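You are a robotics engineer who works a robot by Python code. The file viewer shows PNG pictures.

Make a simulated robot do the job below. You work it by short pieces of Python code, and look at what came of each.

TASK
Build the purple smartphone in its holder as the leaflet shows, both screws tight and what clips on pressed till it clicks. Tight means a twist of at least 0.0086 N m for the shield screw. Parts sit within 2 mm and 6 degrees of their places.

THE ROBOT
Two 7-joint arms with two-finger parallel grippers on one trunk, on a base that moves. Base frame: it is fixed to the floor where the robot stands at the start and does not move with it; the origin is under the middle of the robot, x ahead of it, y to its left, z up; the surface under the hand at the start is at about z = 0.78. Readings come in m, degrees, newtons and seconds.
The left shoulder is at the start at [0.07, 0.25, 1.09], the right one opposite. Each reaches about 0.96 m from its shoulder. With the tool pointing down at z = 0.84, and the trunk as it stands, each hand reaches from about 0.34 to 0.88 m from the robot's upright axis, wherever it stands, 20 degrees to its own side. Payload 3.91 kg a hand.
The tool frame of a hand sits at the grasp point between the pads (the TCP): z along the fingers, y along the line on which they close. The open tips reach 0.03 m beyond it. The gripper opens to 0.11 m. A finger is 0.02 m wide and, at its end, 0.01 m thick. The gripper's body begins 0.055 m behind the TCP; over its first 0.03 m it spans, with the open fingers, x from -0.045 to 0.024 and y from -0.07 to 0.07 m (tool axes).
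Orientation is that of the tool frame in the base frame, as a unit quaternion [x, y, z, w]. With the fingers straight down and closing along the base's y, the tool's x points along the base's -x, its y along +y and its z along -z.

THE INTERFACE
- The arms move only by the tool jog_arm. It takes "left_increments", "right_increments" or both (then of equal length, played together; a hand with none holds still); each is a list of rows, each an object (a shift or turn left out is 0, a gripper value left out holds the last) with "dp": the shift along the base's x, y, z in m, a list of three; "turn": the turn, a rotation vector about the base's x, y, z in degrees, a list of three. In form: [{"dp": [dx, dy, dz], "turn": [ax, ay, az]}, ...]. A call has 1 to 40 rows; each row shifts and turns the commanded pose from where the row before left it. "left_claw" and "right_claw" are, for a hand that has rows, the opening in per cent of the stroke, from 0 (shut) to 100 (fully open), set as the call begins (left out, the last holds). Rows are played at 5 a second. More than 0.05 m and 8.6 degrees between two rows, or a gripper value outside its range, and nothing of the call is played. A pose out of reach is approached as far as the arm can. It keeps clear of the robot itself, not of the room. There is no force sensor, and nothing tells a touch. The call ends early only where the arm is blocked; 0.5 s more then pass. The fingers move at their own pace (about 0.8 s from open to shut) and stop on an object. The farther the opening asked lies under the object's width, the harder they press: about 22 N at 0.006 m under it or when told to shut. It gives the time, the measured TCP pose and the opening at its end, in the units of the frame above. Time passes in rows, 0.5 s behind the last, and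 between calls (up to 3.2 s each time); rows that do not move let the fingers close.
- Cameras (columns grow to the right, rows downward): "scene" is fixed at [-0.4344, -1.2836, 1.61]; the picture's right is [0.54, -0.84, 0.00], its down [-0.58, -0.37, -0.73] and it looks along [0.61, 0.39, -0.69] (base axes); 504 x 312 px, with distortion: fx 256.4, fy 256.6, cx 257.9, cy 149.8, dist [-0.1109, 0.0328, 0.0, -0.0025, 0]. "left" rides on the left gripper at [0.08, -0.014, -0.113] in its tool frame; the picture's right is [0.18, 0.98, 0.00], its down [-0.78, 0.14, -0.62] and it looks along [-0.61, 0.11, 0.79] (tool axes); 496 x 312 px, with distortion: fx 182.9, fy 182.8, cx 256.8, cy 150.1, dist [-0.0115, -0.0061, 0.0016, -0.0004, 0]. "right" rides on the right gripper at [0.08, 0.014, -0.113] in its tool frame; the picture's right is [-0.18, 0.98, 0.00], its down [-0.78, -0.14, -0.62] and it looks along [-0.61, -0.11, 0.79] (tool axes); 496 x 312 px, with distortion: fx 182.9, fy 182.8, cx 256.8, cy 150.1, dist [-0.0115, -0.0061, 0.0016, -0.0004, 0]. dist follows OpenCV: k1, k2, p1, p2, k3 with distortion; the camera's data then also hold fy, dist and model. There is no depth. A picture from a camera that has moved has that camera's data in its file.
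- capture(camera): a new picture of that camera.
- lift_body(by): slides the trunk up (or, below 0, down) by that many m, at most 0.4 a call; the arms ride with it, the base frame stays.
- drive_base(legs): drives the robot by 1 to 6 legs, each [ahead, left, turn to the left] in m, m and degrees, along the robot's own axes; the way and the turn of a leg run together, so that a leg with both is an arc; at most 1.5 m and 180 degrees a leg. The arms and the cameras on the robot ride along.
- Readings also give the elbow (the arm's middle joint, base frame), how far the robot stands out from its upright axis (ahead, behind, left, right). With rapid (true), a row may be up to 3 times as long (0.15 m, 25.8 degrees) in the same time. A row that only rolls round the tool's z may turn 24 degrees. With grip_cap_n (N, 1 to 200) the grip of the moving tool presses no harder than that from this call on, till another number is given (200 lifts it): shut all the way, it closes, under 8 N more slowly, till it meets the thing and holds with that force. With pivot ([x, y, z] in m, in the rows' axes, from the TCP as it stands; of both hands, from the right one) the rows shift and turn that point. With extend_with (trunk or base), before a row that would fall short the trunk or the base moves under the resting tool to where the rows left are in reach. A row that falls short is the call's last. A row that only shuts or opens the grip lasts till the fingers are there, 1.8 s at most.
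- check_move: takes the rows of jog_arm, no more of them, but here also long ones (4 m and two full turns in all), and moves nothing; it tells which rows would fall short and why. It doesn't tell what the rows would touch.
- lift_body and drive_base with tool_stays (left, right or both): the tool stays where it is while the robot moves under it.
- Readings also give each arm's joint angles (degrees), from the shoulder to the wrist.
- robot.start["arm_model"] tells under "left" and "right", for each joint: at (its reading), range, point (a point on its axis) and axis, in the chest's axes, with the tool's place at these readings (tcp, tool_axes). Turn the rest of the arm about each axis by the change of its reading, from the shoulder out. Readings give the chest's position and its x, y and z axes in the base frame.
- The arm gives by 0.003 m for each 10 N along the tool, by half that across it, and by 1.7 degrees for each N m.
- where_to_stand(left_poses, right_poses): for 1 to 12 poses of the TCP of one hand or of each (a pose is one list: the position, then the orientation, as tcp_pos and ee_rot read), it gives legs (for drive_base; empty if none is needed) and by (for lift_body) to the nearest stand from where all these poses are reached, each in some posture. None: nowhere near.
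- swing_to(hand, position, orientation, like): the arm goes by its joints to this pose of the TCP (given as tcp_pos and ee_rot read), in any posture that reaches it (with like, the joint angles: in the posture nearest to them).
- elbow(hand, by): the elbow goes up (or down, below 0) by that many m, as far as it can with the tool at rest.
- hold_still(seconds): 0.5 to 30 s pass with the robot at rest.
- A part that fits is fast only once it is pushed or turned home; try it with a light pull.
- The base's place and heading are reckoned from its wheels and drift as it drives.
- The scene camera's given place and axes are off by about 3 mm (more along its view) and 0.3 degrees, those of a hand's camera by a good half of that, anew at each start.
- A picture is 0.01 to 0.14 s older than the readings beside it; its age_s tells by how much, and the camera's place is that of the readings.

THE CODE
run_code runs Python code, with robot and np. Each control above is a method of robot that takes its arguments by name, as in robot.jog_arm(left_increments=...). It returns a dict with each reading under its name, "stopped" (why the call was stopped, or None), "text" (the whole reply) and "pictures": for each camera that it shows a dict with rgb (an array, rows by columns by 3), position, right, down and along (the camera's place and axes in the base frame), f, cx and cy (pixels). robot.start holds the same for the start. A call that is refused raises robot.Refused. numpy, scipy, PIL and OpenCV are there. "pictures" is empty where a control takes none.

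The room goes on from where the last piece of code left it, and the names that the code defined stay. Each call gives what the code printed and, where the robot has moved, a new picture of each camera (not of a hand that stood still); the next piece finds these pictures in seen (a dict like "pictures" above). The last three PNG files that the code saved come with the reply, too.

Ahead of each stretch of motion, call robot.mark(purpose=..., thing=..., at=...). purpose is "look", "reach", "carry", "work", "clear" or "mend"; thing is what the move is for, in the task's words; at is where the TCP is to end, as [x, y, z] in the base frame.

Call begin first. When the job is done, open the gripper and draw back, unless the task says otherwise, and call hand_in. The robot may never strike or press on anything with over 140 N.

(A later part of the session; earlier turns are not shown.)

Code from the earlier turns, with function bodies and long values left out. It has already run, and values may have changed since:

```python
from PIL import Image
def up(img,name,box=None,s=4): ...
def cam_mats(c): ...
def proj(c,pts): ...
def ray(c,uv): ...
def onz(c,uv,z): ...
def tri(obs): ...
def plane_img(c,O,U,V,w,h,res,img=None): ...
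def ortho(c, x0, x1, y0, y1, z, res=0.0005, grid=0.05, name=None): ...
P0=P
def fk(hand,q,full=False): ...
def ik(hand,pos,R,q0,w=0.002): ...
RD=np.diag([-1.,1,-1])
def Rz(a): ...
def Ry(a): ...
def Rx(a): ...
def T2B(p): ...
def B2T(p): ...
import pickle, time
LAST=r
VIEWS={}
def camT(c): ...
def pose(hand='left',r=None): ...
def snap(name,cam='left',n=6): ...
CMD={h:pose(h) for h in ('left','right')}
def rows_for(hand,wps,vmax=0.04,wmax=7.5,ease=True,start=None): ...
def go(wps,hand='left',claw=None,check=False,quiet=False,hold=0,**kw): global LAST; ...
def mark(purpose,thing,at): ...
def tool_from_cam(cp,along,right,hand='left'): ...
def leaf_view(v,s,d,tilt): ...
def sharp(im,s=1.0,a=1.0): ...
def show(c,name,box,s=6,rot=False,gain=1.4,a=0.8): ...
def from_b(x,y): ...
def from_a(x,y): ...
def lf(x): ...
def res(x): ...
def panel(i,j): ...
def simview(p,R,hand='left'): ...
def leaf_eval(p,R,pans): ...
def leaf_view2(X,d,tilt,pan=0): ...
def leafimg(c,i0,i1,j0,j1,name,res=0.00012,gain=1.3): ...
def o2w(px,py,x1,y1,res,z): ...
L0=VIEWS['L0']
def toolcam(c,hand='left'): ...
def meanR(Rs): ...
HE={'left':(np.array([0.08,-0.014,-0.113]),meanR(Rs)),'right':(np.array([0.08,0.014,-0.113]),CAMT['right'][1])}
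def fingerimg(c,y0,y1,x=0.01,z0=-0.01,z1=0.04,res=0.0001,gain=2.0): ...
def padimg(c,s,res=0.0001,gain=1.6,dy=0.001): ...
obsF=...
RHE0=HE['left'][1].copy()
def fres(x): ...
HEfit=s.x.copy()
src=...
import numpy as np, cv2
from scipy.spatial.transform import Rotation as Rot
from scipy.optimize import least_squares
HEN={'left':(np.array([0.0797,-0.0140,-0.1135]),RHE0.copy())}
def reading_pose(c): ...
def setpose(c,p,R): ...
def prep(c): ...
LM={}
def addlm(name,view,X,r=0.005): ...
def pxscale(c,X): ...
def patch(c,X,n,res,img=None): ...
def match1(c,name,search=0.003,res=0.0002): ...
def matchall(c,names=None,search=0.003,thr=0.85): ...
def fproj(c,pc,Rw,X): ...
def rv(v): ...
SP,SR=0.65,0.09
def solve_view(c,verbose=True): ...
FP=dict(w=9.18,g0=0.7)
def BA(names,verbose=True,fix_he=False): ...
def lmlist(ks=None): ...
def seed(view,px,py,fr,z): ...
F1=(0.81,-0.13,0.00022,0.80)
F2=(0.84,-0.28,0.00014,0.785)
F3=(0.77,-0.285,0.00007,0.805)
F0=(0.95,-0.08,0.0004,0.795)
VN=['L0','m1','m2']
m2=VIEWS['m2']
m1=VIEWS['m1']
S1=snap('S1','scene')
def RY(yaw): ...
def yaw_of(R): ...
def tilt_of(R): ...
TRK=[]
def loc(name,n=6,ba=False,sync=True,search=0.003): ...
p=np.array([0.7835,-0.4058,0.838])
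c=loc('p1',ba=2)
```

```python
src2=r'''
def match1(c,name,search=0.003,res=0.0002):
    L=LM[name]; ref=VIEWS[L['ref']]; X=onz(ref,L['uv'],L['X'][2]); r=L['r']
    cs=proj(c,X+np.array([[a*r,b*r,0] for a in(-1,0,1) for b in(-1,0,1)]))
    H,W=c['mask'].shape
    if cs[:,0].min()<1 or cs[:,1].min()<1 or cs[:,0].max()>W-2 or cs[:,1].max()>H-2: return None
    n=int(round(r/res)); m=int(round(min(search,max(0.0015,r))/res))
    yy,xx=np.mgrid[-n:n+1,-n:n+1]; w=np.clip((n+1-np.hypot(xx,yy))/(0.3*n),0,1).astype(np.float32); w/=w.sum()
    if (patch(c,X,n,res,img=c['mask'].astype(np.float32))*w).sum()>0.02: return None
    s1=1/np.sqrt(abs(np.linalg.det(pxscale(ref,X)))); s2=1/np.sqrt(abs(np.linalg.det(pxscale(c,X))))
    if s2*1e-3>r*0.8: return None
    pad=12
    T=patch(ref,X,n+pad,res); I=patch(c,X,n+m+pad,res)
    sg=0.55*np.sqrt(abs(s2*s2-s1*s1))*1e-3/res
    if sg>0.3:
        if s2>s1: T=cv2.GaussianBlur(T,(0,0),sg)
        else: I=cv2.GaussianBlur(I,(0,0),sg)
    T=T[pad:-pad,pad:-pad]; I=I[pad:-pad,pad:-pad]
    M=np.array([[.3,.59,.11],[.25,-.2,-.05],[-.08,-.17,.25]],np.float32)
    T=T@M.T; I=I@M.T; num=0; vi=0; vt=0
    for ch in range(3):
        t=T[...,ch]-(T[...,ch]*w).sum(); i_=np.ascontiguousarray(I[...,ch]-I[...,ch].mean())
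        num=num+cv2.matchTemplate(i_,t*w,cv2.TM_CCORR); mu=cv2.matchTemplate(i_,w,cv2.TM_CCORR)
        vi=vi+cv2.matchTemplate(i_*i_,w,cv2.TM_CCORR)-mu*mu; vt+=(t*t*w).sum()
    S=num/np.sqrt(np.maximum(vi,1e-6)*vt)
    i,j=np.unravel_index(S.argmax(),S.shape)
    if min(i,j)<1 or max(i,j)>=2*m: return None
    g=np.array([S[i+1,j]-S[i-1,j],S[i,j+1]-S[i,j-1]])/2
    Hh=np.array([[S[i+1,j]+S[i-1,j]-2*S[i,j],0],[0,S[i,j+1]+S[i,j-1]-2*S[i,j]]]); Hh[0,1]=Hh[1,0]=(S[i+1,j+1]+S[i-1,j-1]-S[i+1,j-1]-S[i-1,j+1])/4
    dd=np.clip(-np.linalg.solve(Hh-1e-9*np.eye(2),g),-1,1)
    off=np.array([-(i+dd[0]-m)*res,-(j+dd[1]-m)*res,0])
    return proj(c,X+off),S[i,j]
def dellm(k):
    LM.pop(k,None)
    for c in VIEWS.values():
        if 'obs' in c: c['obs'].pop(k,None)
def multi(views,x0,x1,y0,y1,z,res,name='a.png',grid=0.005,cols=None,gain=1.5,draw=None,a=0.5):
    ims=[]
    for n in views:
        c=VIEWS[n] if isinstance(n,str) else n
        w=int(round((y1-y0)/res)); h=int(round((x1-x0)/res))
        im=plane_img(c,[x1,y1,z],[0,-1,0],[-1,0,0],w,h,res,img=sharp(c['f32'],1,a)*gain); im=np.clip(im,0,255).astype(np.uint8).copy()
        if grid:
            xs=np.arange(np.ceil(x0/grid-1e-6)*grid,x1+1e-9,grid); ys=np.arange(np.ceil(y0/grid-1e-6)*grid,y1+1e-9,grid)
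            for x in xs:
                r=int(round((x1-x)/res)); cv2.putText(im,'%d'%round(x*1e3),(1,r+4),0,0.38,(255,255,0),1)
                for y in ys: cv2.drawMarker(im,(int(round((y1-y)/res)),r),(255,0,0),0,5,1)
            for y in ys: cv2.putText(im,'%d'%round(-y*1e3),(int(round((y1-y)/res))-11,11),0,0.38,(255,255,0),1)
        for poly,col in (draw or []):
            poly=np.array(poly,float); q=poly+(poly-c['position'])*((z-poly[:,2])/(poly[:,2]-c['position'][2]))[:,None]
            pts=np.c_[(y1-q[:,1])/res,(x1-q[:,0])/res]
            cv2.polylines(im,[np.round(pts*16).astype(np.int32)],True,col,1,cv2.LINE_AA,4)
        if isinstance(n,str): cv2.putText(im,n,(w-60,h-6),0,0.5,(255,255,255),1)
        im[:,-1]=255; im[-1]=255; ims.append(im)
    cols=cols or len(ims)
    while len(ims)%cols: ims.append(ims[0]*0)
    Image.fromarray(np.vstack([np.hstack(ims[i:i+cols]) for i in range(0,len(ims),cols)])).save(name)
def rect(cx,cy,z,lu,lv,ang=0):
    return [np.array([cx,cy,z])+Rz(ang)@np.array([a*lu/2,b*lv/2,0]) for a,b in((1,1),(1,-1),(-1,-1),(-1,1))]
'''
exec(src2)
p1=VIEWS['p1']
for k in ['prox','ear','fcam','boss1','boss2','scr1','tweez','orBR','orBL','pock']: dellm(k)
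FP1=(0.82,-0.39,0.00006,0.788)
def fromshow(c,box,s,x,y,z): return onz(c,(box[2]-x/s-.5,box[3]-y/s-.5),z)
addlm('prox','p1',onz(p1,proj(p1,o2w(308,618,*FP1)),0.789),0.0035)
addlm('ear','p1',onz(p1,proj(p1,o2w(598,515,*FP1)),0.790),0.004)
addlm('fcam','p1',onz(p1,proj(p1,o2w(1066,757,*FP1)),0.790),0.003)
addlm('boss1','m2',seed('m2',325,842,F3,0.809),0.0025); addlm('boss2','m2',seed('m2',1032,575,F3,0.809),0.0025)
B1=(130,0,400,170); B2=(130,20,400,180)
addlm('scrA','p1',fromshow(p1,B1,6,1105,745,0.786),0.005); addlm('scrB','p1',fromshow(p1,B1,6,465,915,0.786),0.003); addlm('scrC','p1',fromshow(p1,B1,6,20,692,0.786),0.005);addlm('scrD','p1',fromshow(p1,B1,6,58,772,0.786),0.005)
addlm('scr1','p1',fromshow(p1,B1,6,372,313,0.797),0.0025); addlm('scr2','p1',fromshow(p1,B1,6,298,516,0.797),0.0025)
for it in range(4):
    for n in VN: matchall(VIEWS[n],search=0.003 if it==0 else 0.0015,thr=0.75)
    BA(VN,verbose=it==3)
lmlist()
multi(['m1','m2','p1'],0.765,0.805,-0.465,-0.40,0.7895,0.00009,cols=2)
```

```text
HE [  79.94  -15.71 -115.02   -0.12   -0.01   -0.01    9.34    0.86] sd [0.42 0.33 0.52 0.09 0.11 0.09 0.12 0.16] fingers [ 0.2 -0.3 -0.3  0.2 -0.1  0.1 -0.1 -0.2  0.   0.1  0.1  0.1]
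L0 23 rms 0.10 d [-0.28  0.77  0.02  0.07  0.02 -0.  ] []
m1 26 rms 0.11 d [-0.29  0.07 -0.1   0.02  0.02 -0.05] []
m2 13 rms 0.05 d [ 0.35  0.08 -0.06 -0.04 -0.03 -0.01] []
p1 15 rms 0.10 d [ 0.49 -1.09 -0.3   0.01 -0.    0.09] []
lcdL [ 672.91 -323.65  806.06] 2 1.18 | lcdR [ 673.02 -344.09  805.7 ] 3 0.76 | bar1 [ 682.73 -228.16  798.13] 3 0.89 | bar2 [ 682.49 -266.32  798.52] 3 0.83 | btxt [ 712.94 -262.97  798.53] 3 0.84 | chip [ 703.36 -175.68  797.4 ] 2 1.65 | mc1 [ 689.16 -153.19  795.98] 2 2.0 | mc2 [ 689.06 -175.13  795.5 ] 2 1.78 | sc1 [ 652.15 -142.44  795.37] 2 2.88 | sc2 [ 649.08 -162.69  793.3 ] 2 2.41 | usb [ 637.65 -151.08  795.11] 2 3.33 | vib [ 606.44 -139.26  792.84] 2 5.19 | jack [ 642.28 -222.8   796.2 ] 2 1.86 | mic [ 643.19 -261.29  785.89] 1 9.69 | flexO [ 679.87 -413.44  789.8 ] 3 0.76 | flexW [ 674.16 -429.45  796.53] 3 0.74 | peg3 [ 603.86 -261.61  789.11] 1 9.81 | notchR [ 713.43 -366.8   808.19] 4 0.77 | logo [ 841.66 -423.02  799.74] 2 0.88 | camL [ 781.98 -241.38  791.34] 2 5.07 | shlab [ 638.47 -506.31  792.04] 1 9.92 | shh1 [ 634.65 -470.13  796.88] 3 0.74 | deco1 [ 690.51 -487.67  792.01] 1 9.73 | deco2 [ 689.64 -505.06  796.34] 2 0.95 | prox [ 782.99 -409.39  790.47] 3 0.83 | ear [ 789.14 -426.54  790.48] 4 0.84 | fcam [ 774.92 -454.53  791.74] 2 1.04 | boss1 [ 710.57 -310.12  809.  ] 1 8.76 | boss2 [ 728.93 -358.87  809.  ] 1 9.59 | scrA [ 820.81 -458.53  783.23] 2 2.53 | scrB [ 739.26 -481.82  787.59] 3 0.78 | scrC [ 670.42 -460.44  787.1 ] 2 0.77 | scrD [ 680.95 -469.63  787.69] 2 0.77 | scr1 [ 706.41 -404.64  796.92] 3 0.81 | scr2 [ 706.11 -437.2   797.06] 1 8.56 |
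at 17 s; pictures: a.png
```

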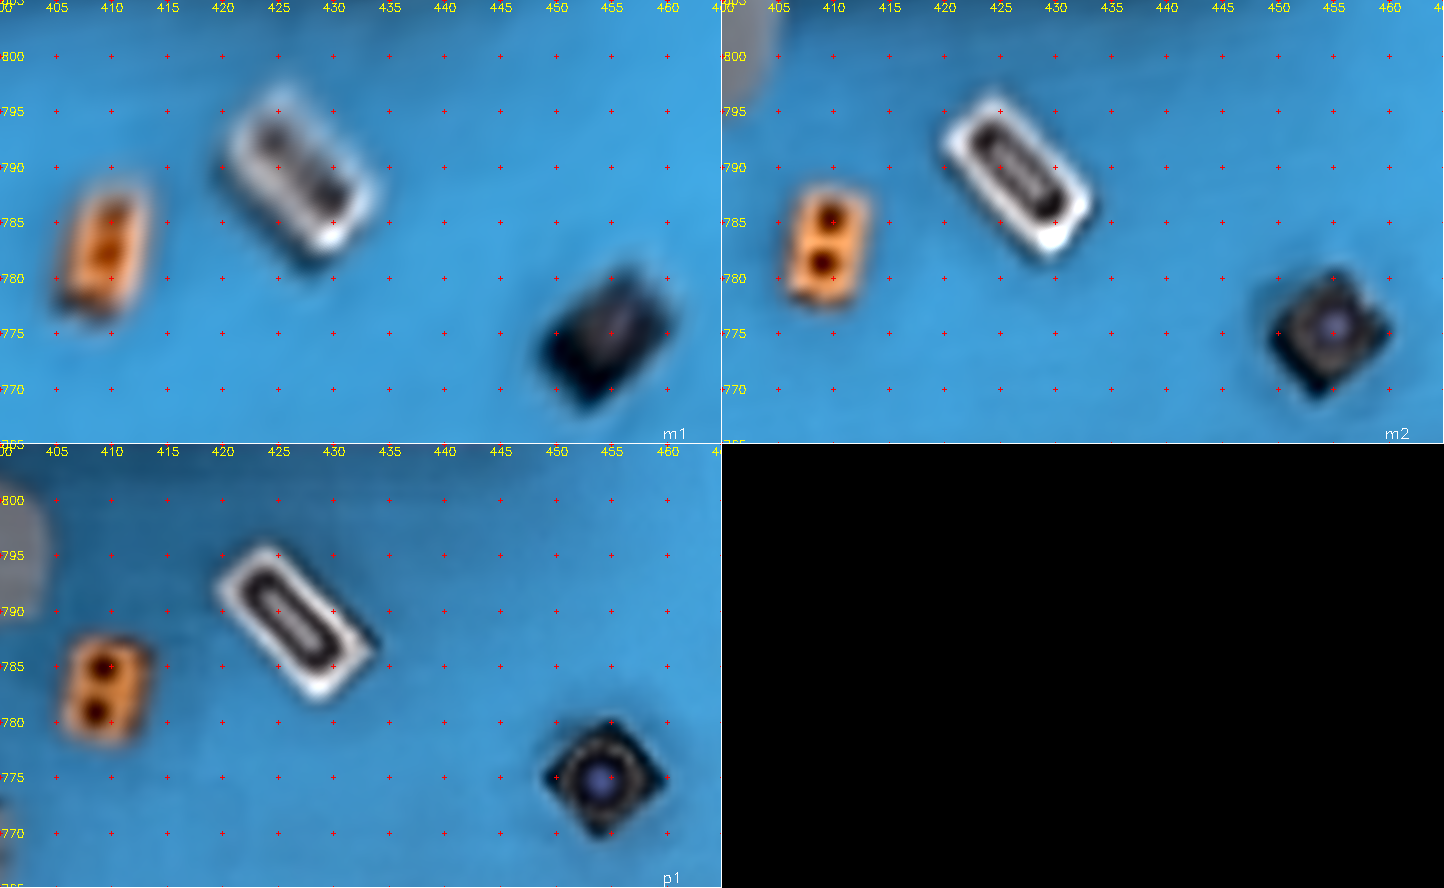

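```python
src3=r'''
SS=12
PSF=dict(s=0.62,a=0.6,s2=1.0,c=0.95)
YCC=np.array([[.299,.587,.114],[.5,-.419,-.081],[-.169,-.331,.5]],np.float32)
def prism(poly,z0,z1,name,cam,top=True):
    # poly: Nx2 convex outline; returns visible faces
    poly=np.asarray(poly,float); n=len(poly); cen=poly.mean(0); out=[]
    for i in range(n):
        a,b=poly[i],poly[(i+1)%n]; nr=np.array([b[1]-a[1],a[0]-b[0]]); nr*=np.sign(nr@((a+b)/2-cen))
        if nr@(cam[:2]-a)>0: out.append((np.array([[*a,z0],[*b,z0],[*b,z1],[*a,z1]]),name+'s%d'%(i if n<=4 else 0),None))
    if top: out.append((np.c_[poly,np.full(n,z1)],name+'t',None))
    return out
def hole(poly,z0,z1,name,cam,floor=None):
    poly=np.asarray(poly,float); n=len(poly); cen=poly.mean(0); clip=np.c_[poly,np.full(n,z1)]
    out=[(clip,floor or name+'f',None)]
    for i in range(n):
        a,b=poly[i],poly[(i+1)%n]; nr=np.array([b[1]-a[1],a[0]-b[0]]); nr*=np.sign(nr@((a+b)/2-cen))
        if nr@(cam[:2]-a)<0: out.append((np.array([[*a,z0],[*b,z0],[*b,z1],[*a,z1]]),name+'w%d'%(i if n<=4 else 0),clip))
    return out
def rect2(cx,cy,lu,lv,ang=0): return np.array(rect(cx,cy,0,lu,lv,ang))[:,:2]
def circ2(cx,cy,r,n=24): t=np.arange(n)*2*np.pi/n; return np.c_[cx+r*np.cos(t),cy+r*np.sin(t)]
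def flat(poly,z,name): return [(np.c_[poly,np.full(len(poly),z)],name,None)]
def rel(cx,cy,ang,du,dv): return np.array([cx,cy])+Rz(ang)[:2,:2]@np.array([du,dv])
def fitshape(model,p0,free,views,region,name=None,prior=None,usemask=True,verbose=True,scale=10):
    # all lengths in mm. model(p,cam_mm,view)-> faces; region: Nx3 mm polygon hull used as the fit window
    data=[]
    for n in views:
        c=VIEWS[n] if isinstance(n,str) else n
        q=proj(c,np.array(region,float)*1e-3); H,W=c['rgb'].shape[:2]
        x0,y0=np.maximum(np.floor(q.min(0)).astype(int)-4,0); x1,y1=np.minimum(np.ceil(q.max(0)).astype(int)+5,[W,H])
        m=np.zeros((y1-y0,x1-x0),np.uint8); cv2.fillConvexPoly(m,cv2.convexHull(np.round(q-[x0,y0]).astype(np.int32)),1)
        if usemask: m&=1-c['mask'][y0:y1,x0:x1]
        m=m>0; Y=c['f32'][y0:y1,x0:x1]@YCC.T; yy,xx=np.mgrid[0:y1-y0,0:x1-x0]
        data.append((c,x0,y0,x1,y1,m,Y,np.stack([xx/10.-xx.mean()/10,yy/10.-yy.mean()/10],-1)))
    def render(p,d,full=False):
        c,x0,y0,x1,y1,m,Y,G=d; h,w=m.shape
        lab=np.zeros((h*SS,w*SS),np.uint8); ids={'bg':0}
        def px(P): return np.round(((proj(c,np.asarray(P)*1e-3)-[x0-.5,y0-.5])*SS-.5)*16).astype(np.int32)
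        for P,nm,clip in model(p,c['position']*1e3,c):
            i=ids.setdefault(nm,len(ids))
            if clip is None: cv2.fillPoly(lab,[px(P)],i,8,4)
            else:
                a=np.zeros_like(lab); b=np.zeros_like(lab); cv2.fillPoly(a,[px(P)],1,8,4); cv2.fillPoly(b,[px(clip)],1,8,4); lab[(a&b)>0]=i
        AY=[];AC=[]
        for i in range(len(ids)):
            f=cv2.resize((lab==i).astype(np.float32),(w*3,h*3),interpolation=cv2.INTER_AREA)
            y=cv2.GaussianBlur(f,(0,0),3*p.get('ps',PSF['s']))[1::3,1::3]; y=y+p.get('pa',PSF['a'])*(y-cv2.GaussianBlur(y,(0,0),PSF['s2']))
            AY.append(y); AC.append(cv2.GaussianBlur(f,(0,0),3*p.get('pc',PSF['c']))[1::3,1::3])
        out=[];syn=np.zeros_like(Y)
        for ch in range(3):
            A=np.stack(AY if ch==0 else AC,-1); A=np.concatenate([A,A[...,:1]*G],-1); Am=A[m]; b=Y[...,ch][m]; mu=b.mean()
            co=np.linalg.solve(Am.T@Am+0.01*np.eye(Am.shape[1]),Am.T@(b-mu)); syn[...,ch]=A@co+mu
            out.append((syn[...,ch][m]-b))
        return syn if full else np.concatenate(out)
    prior=prior or {}
    def mk(x): p=dict(p0); p.update(zip(free,x)); return p
    def f(x):
        p=mk(x); return np.concatenate([render(p,d) for d in data]+[np.array([(p[k]-p0[k])/s*6 for k,s in prior.items()])])
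    x=np.array([p0[k] for k in free],float); st=np.array([0.7 if k.startswith('ang') else 0.05 if k in('ps','pc') else 0.12 for k in free]); lam=1e-3
    rho=lambda r:np.sqrt(1+(r/6)**2).sum()
    r=f(x)
    for it in range(14):
        J=np.array([(f(x+np.eye(len(x))[i]*st[i])-f(x-np.eye(len(x))[i]*st[i]))/(2*st[i]) for i in range(len(x))]).T
        w=1/np.sqrt(1+(r/6)**2); Hh=J.T@(J*w[:,None]); ok=False
        for t in range(5):
            dx=-np.linalg.solve(Hh+lam*np.diag(np.diag(Hh))+1e-3*np.eye(len(x)),J.T@(w*r)); dx=dx/max(1,np.abs(dx/st).max()/6); r2=f(x+dx)
            if rho(r2)<rho(r): x=x+dx; r=r2; lam/=4; ok=True; break
            lam=lam*8+1e-3
        if not ok or np.abs(dx/st).max()<0.05: break
    sd=np.sqrt(np.diag(np.linalg.inv(Hh+1e-3*np.eye(len(x)))))*r.std()*2; p=mk(x)
    if verbose: print(' '.join('%s=%.2f(%.2f)'%(k,v,s) for k,v,s in zip(free,x,sd)),'rms %.1f'%r.std())
    if name:
        ims=[]
        for d in data:
            Mi=np.linalg.inv(YCC); a=d[6]@Mi.T; b=render(p,d,True)@Mi.T; b[~d[5]]=a[~d[5]]*0.5
            im=np.clip(np.vstack([a[::-1,::-1],b[::-1,::-1]])*1.5,0,255).astype(np.uint8); ims.append(cv2.resize(im,None,fx=scale,fy=scale,interpolation=cv2.INTER_CUBIC))
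        hh=max(i.shape[0] for i in ims); Image.fromarray(np.hstack([np.pad(i,((0,hh-i.shape[0]),(0,4),(0,0))) for i in ims])).save(name)
    return p
def boxreg(cx,cy,lu,lv,ang,z0,z1): q=rect2(cx,cy,lu,lv,ang); return np.r_[np.c_[q,np.full(4,z0)],np.c_[q,np.full(4,z1)]]
def m_prox(p,cam,c=None):
    o=prism(rect2(p['x'],p['y'],p['L'],p['W'],p['ang']),p['z']-p['h'],p['z'],'b',cam)
    for s in(1,-1): o+=flat(circ2(*rel(p['x'],p['y'],p['ang'],s*p['d'],0),p['r']),p['z'],'dot%d'%s)
    return o
def stad(cx,cy,L,W,ang):
    t=np.linspace(-np.pi/2,np.pi/2,9); a=np.c_[(L-W)/2+W/2*np.cos(t),W/2*np.sin(t)]
    return np.r_[a,-a]@Rz(ang)[:2,:2].T+[cx,cy]
def m_ear(p,cam,c=None):
    o=prism(rect2(p['x'],p['y'],p['L'],p['W'],p['ang']),p['z']-p['h'],p['z'],'b',cam)
    return o+flat(stad(p['x'],p['y'],p['L1'],p['W1'],p['ang']),p['z'],'r')+flat(stad(p['x'],p['y'],p['L2'],p['W2'],p['ang']),p['z'],'i')
def m_cam(p,cam,c=None):
    o=prism(rect2(p['x'],p['y'],p['L'],p['L'],p['ang']),p['z']-p['h'],p['z'],'b',cam)
    o+=prism(circ2(p['x'],p['y'],p['r']),p['z'],p['z']+p['hl'],'l',cam)
    return o+flat(circ2(p['x'],p['y'],p['r1']),p['z']+p['hl'],'r')+flat(circ2(p['x'],p['y'],p['r2']),p['z']+p['hl'],'i')
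'''
exec(src3)
t0=time.time()
PR=fitshape(m_prox,dict(x=783,y=-409.3,z=790.4,h=3,L=9,W=6,ang=-9,d=2,r=1.2,ps=.62,pa=.6,pc=.95),['x','y','z','h','L','W','ang','d','r','ps','pa','pc'],['m2','p1'],boxreg(783,-409.3,14,11,-9,787,791),'a.png')
EA=fitshape(m_ear,dict(x=789.1,y=-426.5,z=790.4,h=3,L=13.5,W=6.5,ang=42,L1=11,W1=4.2,L2=7.5,W2=1.8,ps=.62,pa=.6,pc=.95),['x','y','z','h','L','W','ang','L1','W1','L2','W2','ps','pa','pc'],['m2','p1'],boxreg(789.1,-426.5,18,11,42,787,791),'b.png')
FC=fitshape(m_cam,dict(x=774.9,y=-454.5,z=790.5,h=3,L=7.8,ang=42,r=3.4,r1=2.6,r2=1.3,hl=1),['x','y','z','h','L','ang','r','r1','r2','hl'],['m2','p1'],boxreg(774.9,-454.5,13,13,42,787,792),'c.png')
print(time.time()-t0)
```

```text
x=782.92(0.03) y=-409.43(0.02) z=790.42(0.06) h=3.62(0.27) L=8.41(0.08) W=5.54(0.08) ang=-10.12(0.37) d=2.02(0.03) r=1.29(0.05) ps=0.70(0.06) pa=2.55(0.95) pc=1.31(0.03) rms 2.2
x=789.21(0.03) y=-426.48(0.03) z=790.43(0.06) h=3.46(0.57) L=12.94(0.10) W=6.59(0.10) ang=43.06(0.28) L1=11.01(0.13) W1=4.08(0.08) L2=7.35(0.31) W2=1.82(0.19) ps=0.67(0.04) pa=1.13(0.44) pc=1.37(0.13) rms 3.9
x=774.94(0.03) y=-454.45(0.03) z=790.61(0.16) h=2.61(0.25) L=8.15(0.07) ang=40.67(0.56) r=3.26(0.14) r1=2.95(0.14) r2=1.26(0.15) hl=1.14(0.21) rms 3.5
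1.9576890468597412
at 17 s; pictures: a.png, b.png, c.png
```

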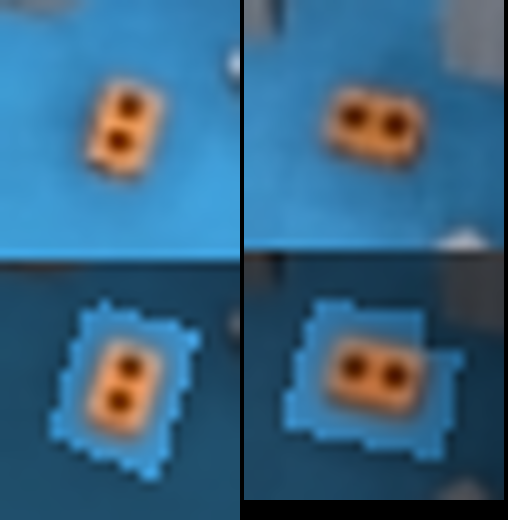

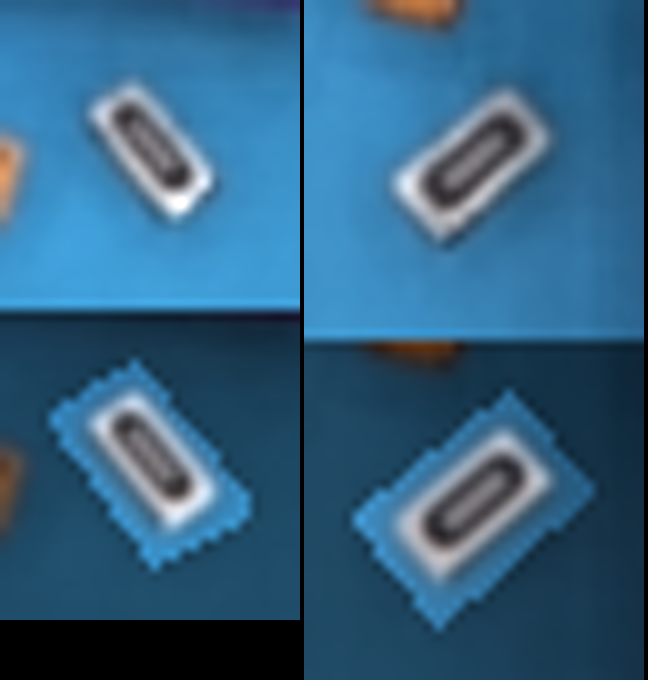

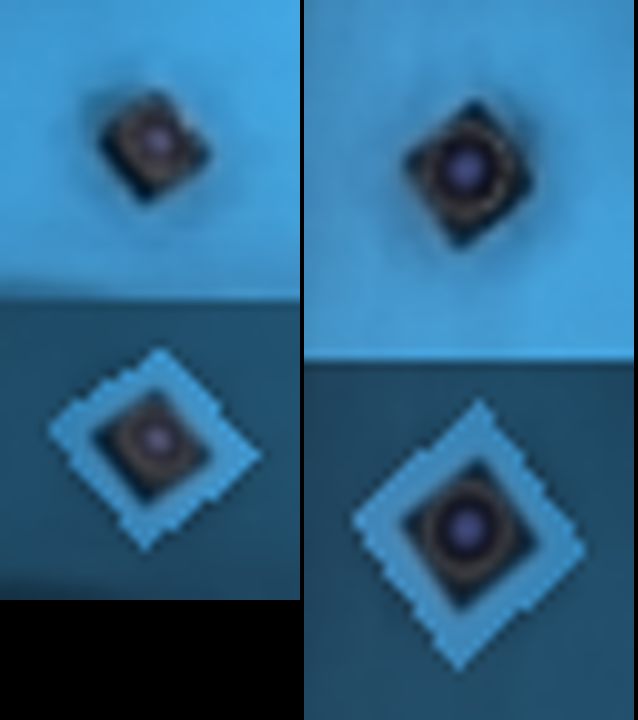

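```python
PSF.update(s=0.67,a=1.3,c=1.3)
multi(['L0','m1','m2','p1'],0.695,0.76,-0.38,-0.29,0.808,0.00012,cols=2,gain=2.0)
show(p1,'b.png',(280,130,440,200),9,True,gain=1.6)
```

```text
at 17 s; pictures: a.png, b.png
```

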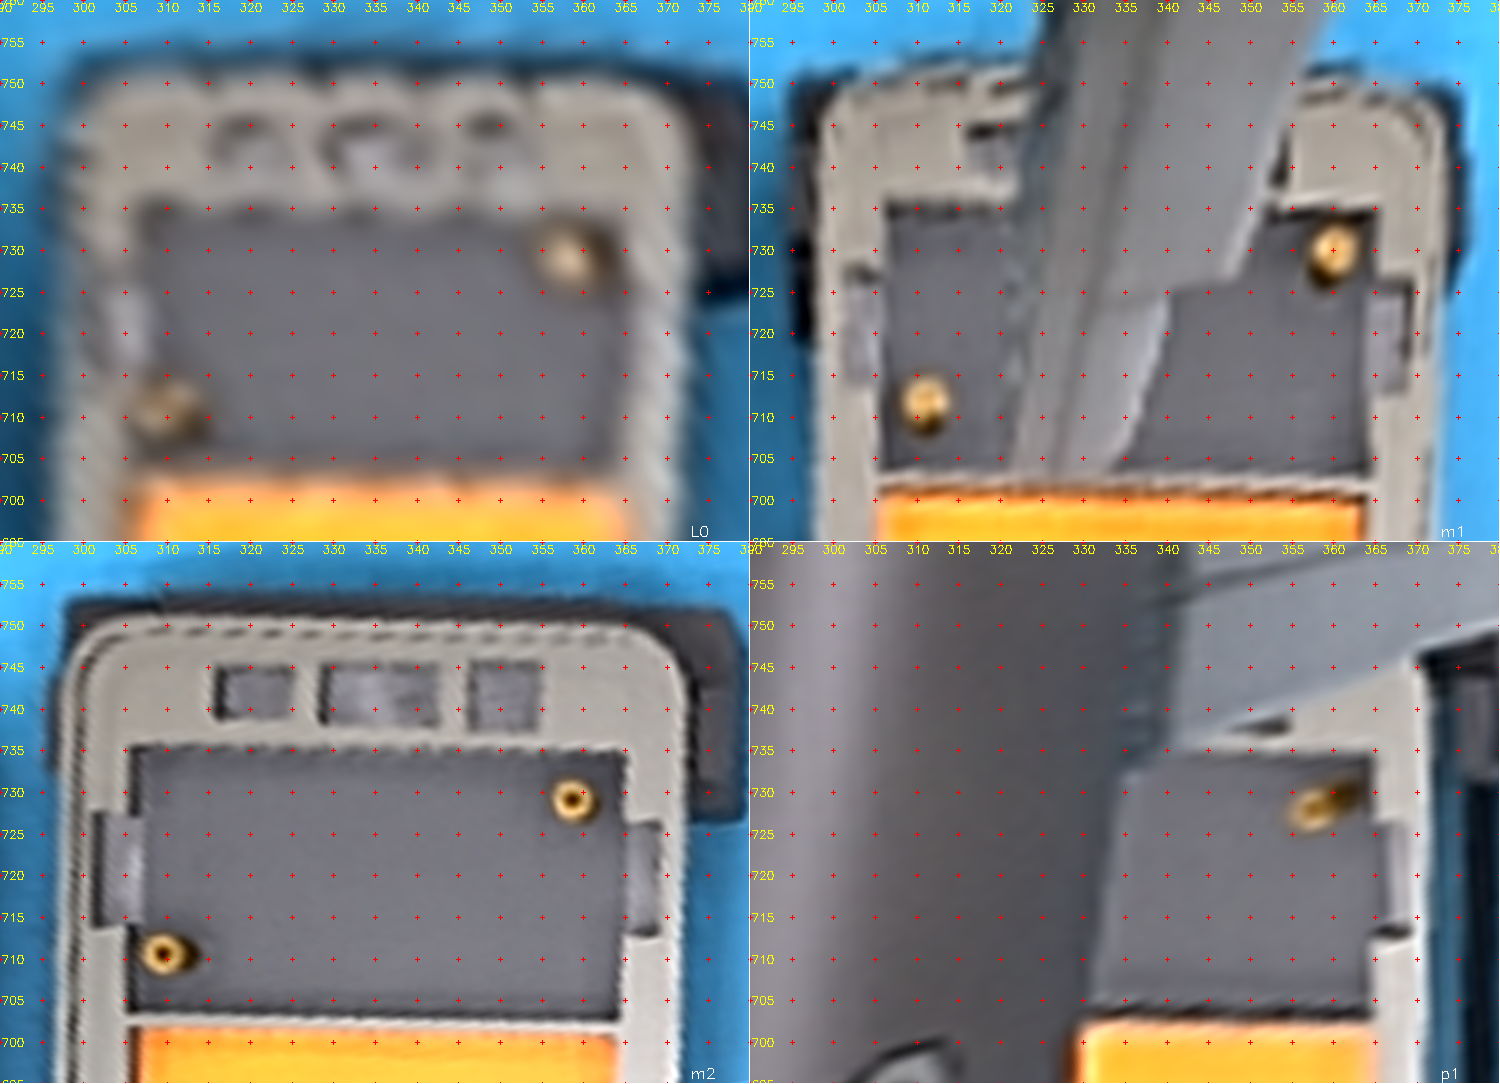

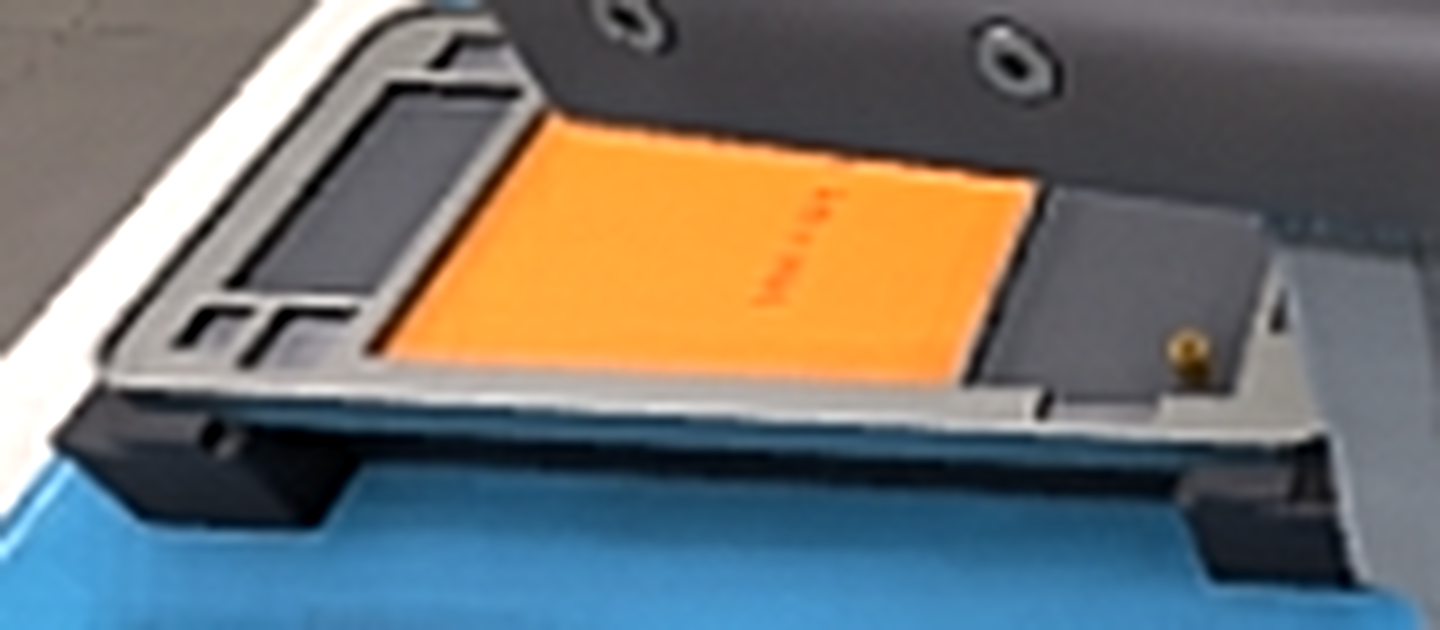

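```python
def grasp_pose(x,y,yaw,d,ztip): 
    R=RY(yaw); return np.array([x,y,ztip+30])*1e-3-R[:,0]*d*1e-3,R
p,R=grasp_pose(PR['x'],PR['y'],90+PR['ang'],5.3,792.5)
mark('reach','the orange sensor',p)
go([(p,R)],vmax=0.008)
c=loc('p2',ba=2)
lmlist([k for k in c['obs']])
show(c,'a.png',(200,70,320,160),10,True,gain=1.6)
```

```text
t=17.6 p [ 0.7839 -0.4039  0.823 ] err mm [0.1 0.3 0.5] deg [-0.13 -0.34 -0.3 ] gap 0.013 q [86.1, 23.8, -95.4, 92.2, -94.4, 82.8, -31.8]
HE [  79.97  -15.74 -115.03   -0.13   -0.02   -0.02    9.34    0.87] sd [0.41 0.31 0.51 0.09 0.11 0.09 0.12 0.16] fingers [ 0.2 -0.3 -0.3  0.2 -0.1  0.1 -0.1 -0.2  0.   0.1  0.1  0.1]
L0 20 rms 0.10 d [-0.29  0.8   0.02  0.06  0.02  0.  ] []
m1 23 rms 0.12 d [-0.28  0.09 -0.13  0.03  0.02 -0.05] []
m2 11 rms 0.03 d [ 0.34  0.1  -0.1  -0.04 -0.02 -0.02] []
p1 15 rms 0.09 d [ 0.45 -1.05 -0.37  0.   -0.02  0.08] []
p2 13 rms 0.05 d [ 0.03 -0.07  0.14  0.01  0.01  0.02] []
pose [ 784.13 -403.64  822.92] sd [0.14 0.14 0.23] n 13 rms px 0.05 d_read [ 0.03 -0.08  0.17  0.    0.    0.01] bad []
actual-cmd mm [0.28 0.57 0.42] deg [-0.15 -0.35 -0.26] yaw 79.63 tool z [ 0.006  -0.0027 -1.    ]
flexO [ 679.86 -413.4   789.84] 3 0.67 | flexW [ 674.21 -429.43  796.47] 4 0.65 | notchR [ 713.42 -366.77  808.14] 4 0.68 | logo [ 841.59 -423.    799.77] 3 0.79 | shh1 [ 634.67 -470.09  796.86] 4 0.66 | prox [ 782.94 -409.37  790.44] 3 0.78 | ear [ 789.07 -426.55  790.42] 4 0.76 | fcam [ 774.92 -454.61  792.34] 2 6.03 | scrA [ 820.67 -458.64  783.92] 3 2.41 | scrB [ 739.24 -481.79  787.56] 4 0.71 | scrC [ 670.43 -460.4   787.1 ] 3 0.69 | scrD [ 680.95 -469.63  787.7 ] 3 0.7 | scr1 [ 706.69 -404.93  797.44] 2 5.0 |
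at 18 s; pictures: scene, left, a.png
```

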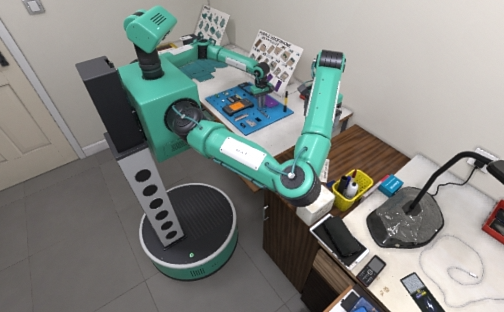

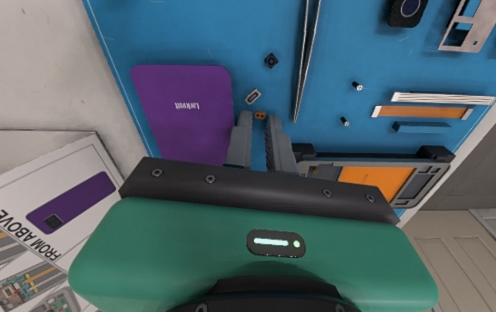

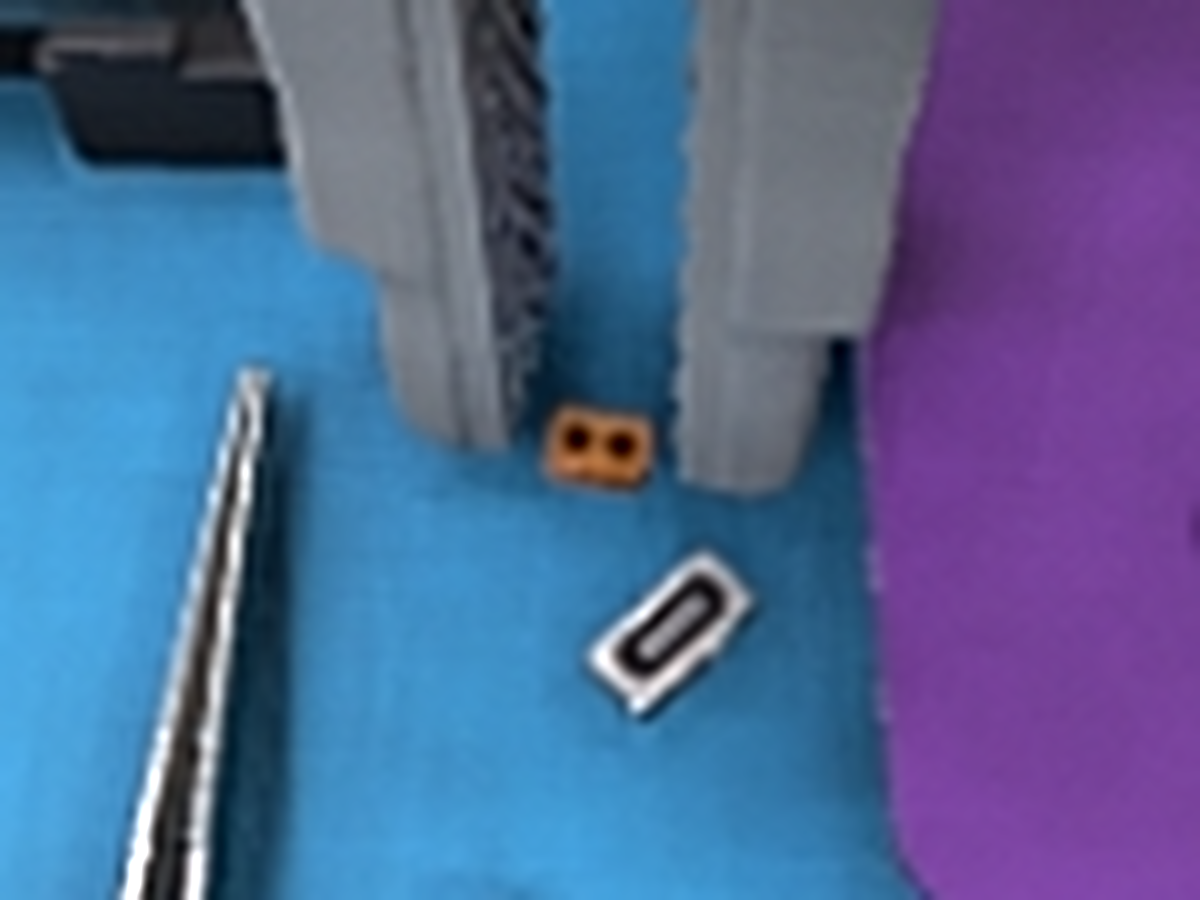

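```python
def loc(name,n=6,ba=False,sync=True,search=0.003):
    c=prep(snap(name,n=n)); matchall(c,search=search,thr=0.75); solve_view(c,False); matchall(c,search=0.0015,thr=0.77)
    if ba:
        if name not in VN: VN.append(name)
        BA(VN,verbose=ba>1)
    solve_view(c)
    d=(c['p']-CMD['left'][0])*1e3; dr=Rot.from_matrix(c['R']@CMD['left'][1].T).as_rotvec(degrees=True)
    print('  act-cmd',d.round(2),'deg',dr.round(2),'yaw %.2f'%yaw_of(c['R']),'tool z',c['R'][:,2].round(4),'TIP',((c['p']+c['R'][:,2]*.03)*1e3).round(2))
    TRK.append((name,CMD['left'],c['p'],c['R']))
    if sync: CMD['left']=(c['p'].copy(),c['R'].copy())
    return c
for n in VN: matchall(VIEWS[n],search=0.0015,thr=0.75)
BA(VN,False)
def aim(W,tp,yaw=None,g=0.5,R=None):
    # pose that puts tool point tp (mm) at world point W (mm); small tilts are corrected by the share g only
    R0=CMD['left'][1]; Rd=R if R is not None else RY(yaw_of(R0) if yaw is None else yaw)
    e=Rot.from_matrix(Rd@R0.T).as_rotvec(degrees=True)
    if np.linalg.norm(e)<1.0: Rd=rv(e*g)@R0
    return (np.array(W,float)-Rd@np.array(tp,float))*1e-3,Rd
p,R=aim([PR['x'],PR['y'],786.2],[5.3,0,30],90+PR['ang'])
mark('reach','the orange sensor',p)
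go([(p,R)],vmax=0.0025)
c=loc('p3')
show(c,'a.png',(200,70,320,160),10,True,gain=1.6)
```

```text
t=18.6 p [ 0.7837 -0.4056  0.8182] err mm [-0.1 -1.5  2. ] deg [-0.1   0.32 -0.27] gap 0.0135 q [85.6, 23.4, -95.4, 91.5, -94.2, 82.7, -32.1]
pose [ 784.06 -405.36  818.36] sd [0.14 0.13 0.23] n 14 rms px 0.17 d_read [-0.19  0.19 -0.35 -0.01 -0.02  0.02] bad []
  act-cmd [ 0.29 -1.19  2.17] deg [-0.13  0.32 -0.2 ] yaw 79.55 tool z [-0.0026 -0.0036 -1.    ] TIP [ 783.98 -405.47  788.36]
at 19 s; pictures: scene, left, a.png
```

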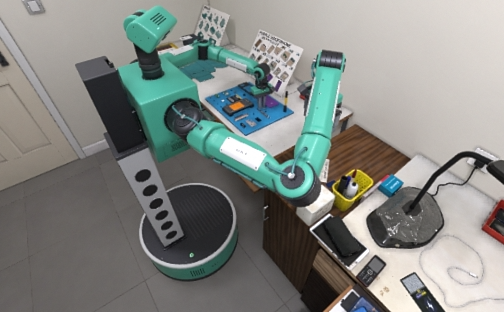

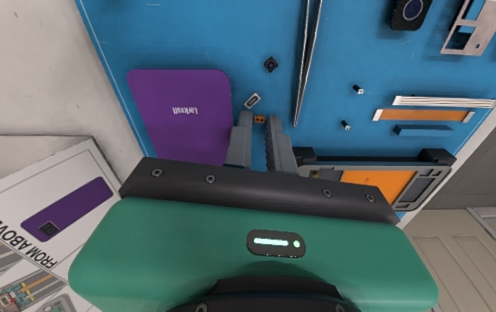

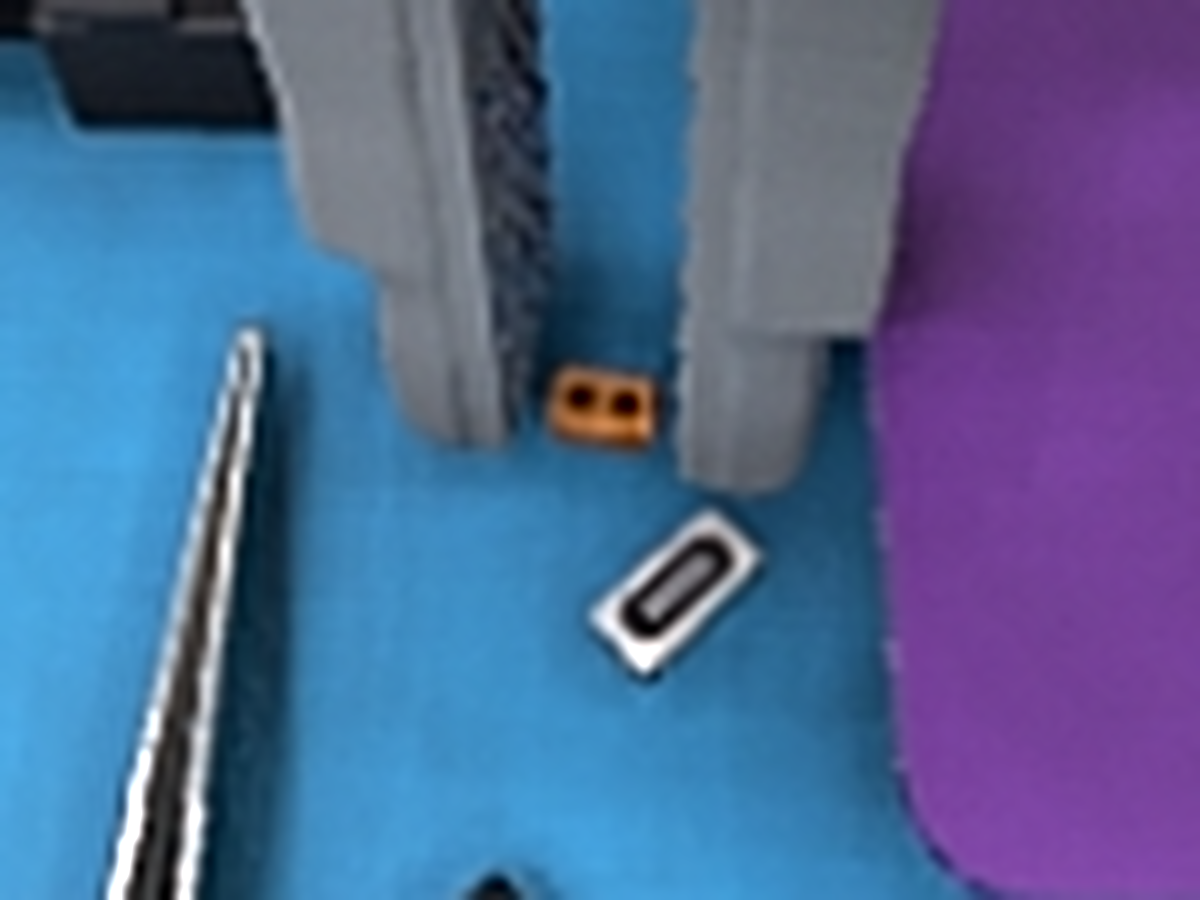

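```python
p,R=CMD['left']; p=p+np.array([-0.0002,0.0008,0.0030])
mark('reach','the orange sensor',p)
go([(p,R)],vmax=0.0016)
c=loc('p4')
```

```text
t=19.3 p [ 0.7833 -0.4041  0.8184] err mm [-0.5  0.5 -3. ] deg [ 0.1   0.09 -0.07] gap 0.0132 q [85.6, 23.6, -95.4, 91.6, -94.1, 82.7, -32.1]
pose [ 783.63 -404.23  818.36] sd [0.13 0.13 0.22] n 12 rms px 0.12 d_read [-0.21 -0.31 -0.4  -0.01 -0.01  0.01] bad []
  act-cmd [-0.23  0.33 -3.01] deg [0.06 0.06 0.  ] yaw 79.56 tool z [-0.0036 -0.0025 -1.    ] TIP [ 783.52 -404.31  788.36]
at 19 s; pictures: scene
```

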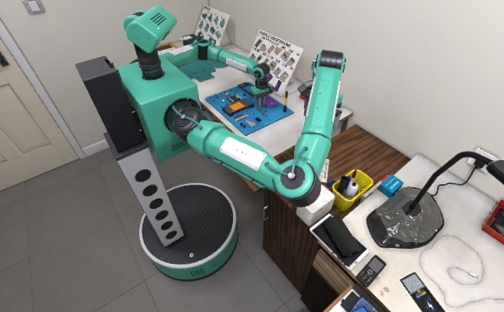

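```python
p,R=CMD['left']; p=p+np.array([0,0,0.0012])
go([(p,R)],vmax=0.0016)
c=loc('p5')
print(LAST['chest position'],LAST['trunk travel left (down, up)'])
```

```text
t=20.0 p [ 0.7831 -0.4037  0.819 ] err mm [-0.5  0.5 -0.6] deg [ 0.04  0.03 -0.07] gap 0.0132 q [85.7, 23.6, -95.4, 91.8, -94.0, 82.9, -32.0]
pose [ 782.75 -404.25  819.85] sd [0.13 0.13 0.22] n 14 rms px 0.12 d_read [-0.47 -0.72  0.47 -0.01  0.02  0.04] bad []
  act-cmd [-0.88 -0.01  0.29] deg [0.03 0.04 0.04] yaw 79.60 tool z [-0.0042 -0.0019 -1.    ] TIP [ 782.62 -404.31  789.85]
[0.0176, -0.4994, 1.0884] [-0.525, 0.415]
at 20 s; pictures: scene
```

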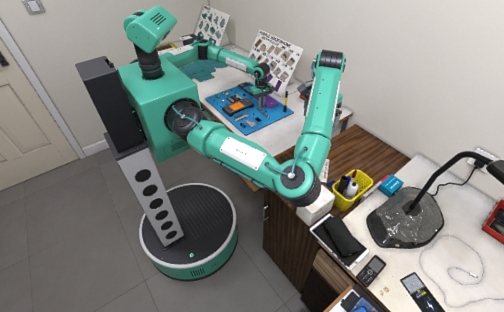

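```python
def grip(claw,cap=None,rows=1,hand='left'):
    global LAST
    kw={} if cap is None else dict(grip_cap_n=cap)
    LAST=robot.jog_arm(**{hand+'_increments':[{'dp':[0,0,0]}]*rows,hand+'_claw':claw},**kw)
    print('t=%.1f gap'%LAST['clock'],LAST[hand+'_finger_gap'],LAST['stopped'])
ZT=1.2   # the tips touch things this much above the height that the map gives them
p,R=CMD['left']; p=p+np.array([0.001,0,-0.0006])
mark('reach','the orange sensor',p)
go([(p,R)])
grip(0,5)
for k in ['prox']: LM[k]['on']=False
c=loc('p6')
show(c,'a.png',(220,90,300,145),16,True,gain=1.6)
```

```text
t=20.3 p [ 0.7826 -0.4036  0.8187] err mm [-1.1  0.7 -0.5] deg [ 0.01 -0.   -0.11] gap 0.0132 q [85.7, 23.7, -95.4, 91.7, -94.1, 82.8, -32.2]
t=21.1 gap 0.0085 None
pose [ 783.77 -404.12  819.18] sd [0.14 0.13 0.23] n 12 rms px 0.12 d_read [ 0.52 -0.15 -0.34 -0.01 -0.02  0.03] bad []
  act-cmd [ 0.03  0.12 -0.06] deg [-0.15 -0.12 -0.03] yaw 79.57 tool z [-0.0021 -0.0046 -1.    ] TIP [ 783.71 -404.26  789.18]
at 21 s; pictures: scene, left, a.png
```

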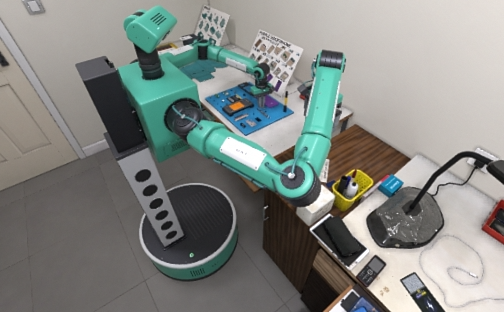

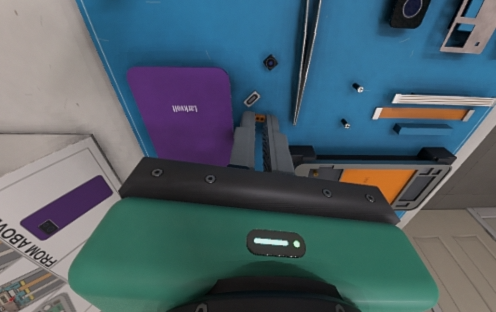

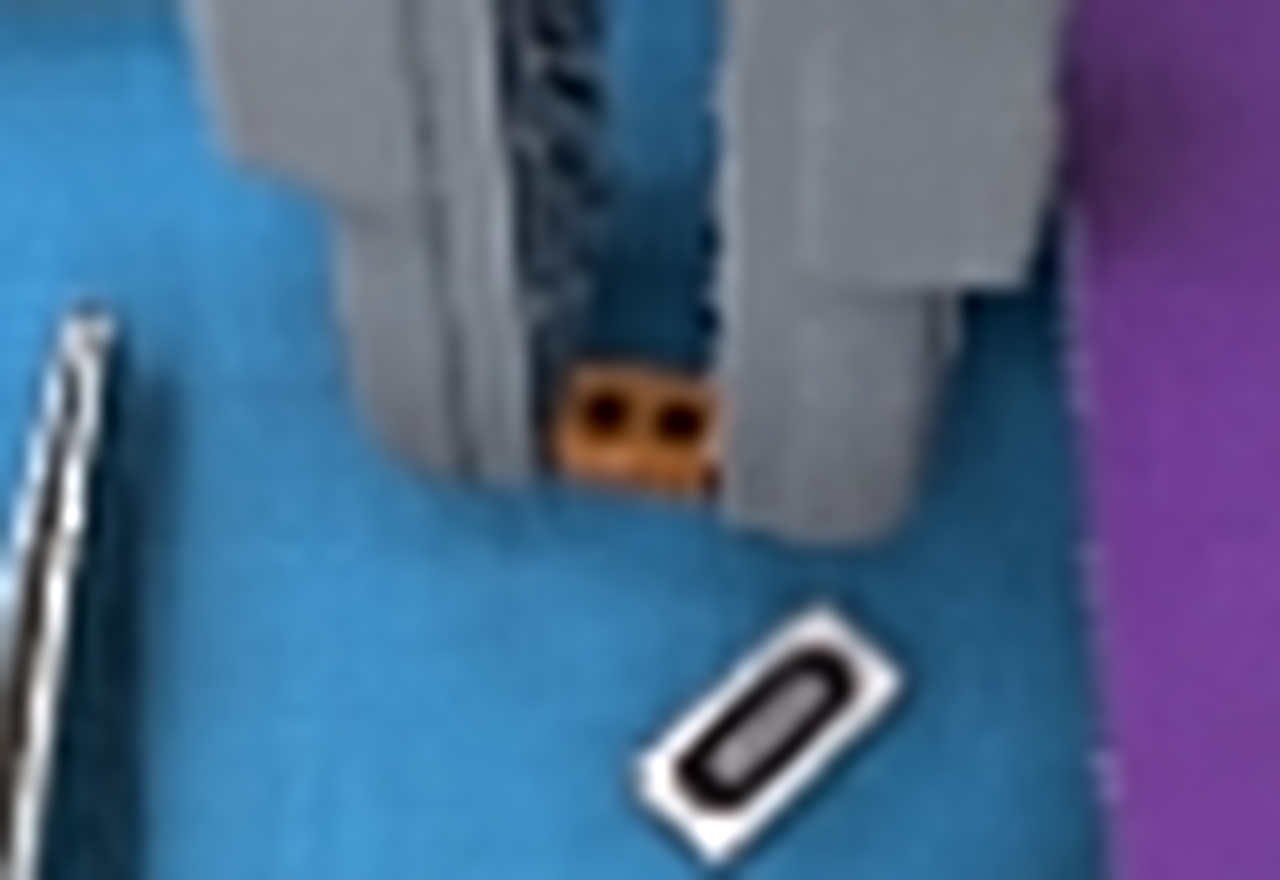

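```python
def m_dots(p,cam,c=None):
    o=[]
    for s in(1,-1): o+=flat(circ2(*rel(p['x'],p['y'],p['ang'],s*p['d'],0),p['r']),p['z'],'dot%d'%s)
    return o
q=fitshape(m_prox,PR|dict(ps=.67,pa=1.3,pc=1.3),['x','y','ang'],['p6'],boxreg(PR['x'],PR['y'],7,8,PR['ang'],790.4,790.4),usemask=False)
def inhand(c,X): return c['R'].T@(np.array(X,float)-c['p']*1e3)
HP=inhand(c,[q['x'],q['y'],q['z']]); print(HP,q['ang']+90-yaw_of(c['R']))
p,R=aim([742.1,-320.5,830],HP,179.2)
mark('carry','the orange sensor',p)
p0=CMD['left'][0]
go([(p0+[0,0,0.012],None,0.006),(p0+[-0.005,0.01,0.036],RY(95)),(p,R)],wmax=8)
c=loc('q1',ba=2,search=0.004)
lmlist([k for k in c['obs']])
show(c,'a.png',(170,40,370,170),8,True,gain=1.6)
```

```text
x=782.39(0.07) y=-408.70(0.07) ang=-8.22(1.31) rms 3.4
[ 4.6050051   0.49730479 28.78160254] 2.2070591183099992
t=24.5 p [ 0.7378 -0.3197  0.8596] err mm [0.3 0.2 0.8] deg [0.32 0.17 0.18] gap 0.0085 q [87.0, 37.5, -92.2, 106.2, -93.5, 87.1, 68.1]
HE [  79.92  -15.81 -114.99   -0.15   -0.01   -0.02    9.33    0.86] sd [0.36 0.25 0.46 0.06 0.09 0.09 0.12 0.15] fingers [ 0.2 -0.3 -0.3  0.2 -0.1  0.1 -0.1 -0.2  0.1  0.1  0.1  0.2]
L0 23 rms 0.10 d [-0.26  0.7   0.    0.06  0.02  0.  ] []
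m1 25 rms 0.12 d [-0.25  0.05 -0.17  0.02  0.03 -0.06] []
m2 13 rms 0.11 d [ 0.34  0.06 -0.1  -0.02 -0.02 -0.  ] []
p1 15 rms 0.09 d [ 0.47 -1.07 -0.4   0.   -0.02  0.08] []
p2 14 rms 0.06 d [ 0.04 -0.1   0.11  0.01  0.01  0.02] []
q1 13 rms 0.12 d [-0.09  0.2   0.09 -0.02  0.   -0.03] []
pose [ 737.83 -319.25  859.99] sd [0.15 0.19 0.16] n 13 rms px 0.13 d_read [-0.09  0.22  0.13 -0.01 -0.   -0.02] bad []
  act-cmd [0.32 0.69 1.21] deg [0.28 0.2  0.17] yaw 179.37 tool z [-0.0034  0.0049 -1.    ] TIP [ 737.72 -319.1   829.99]
bar1 [ 682.68 -228.29  798.39] 4 0.65 | bar2 [ 682.47 -266.35  798.61] 4 0.62 | btxt [ 712.93 -263.    798.58] 4 0.62 | chip [ 702.91 -176.51  798.42] 3 0.69 | mc1 [ 689.13 -153.34  796.23] 3 0.73 | mc2 [ 688.8  -175.64  796.34] 3 0.76 | flexO [ 679.84 -413.36  789.77] 5 0.59 | flexW [ 674.24 -429.44  796.36] 5 0.58 | camL [ 781.25 -242.69  793.01] 3 0.74 | ear [ 789.13 -426.53  790.3 ] 6 0.63 | scrB [ 739.25 -481.78  787.47] 5 0.62 | scrC [ 670.46 -460.4   787.06] 4 0.61 | scr1 [ 706.57 -404.78  797.15] 5 0.63 |
at 25 s; pictures: scene, left, a.png
```

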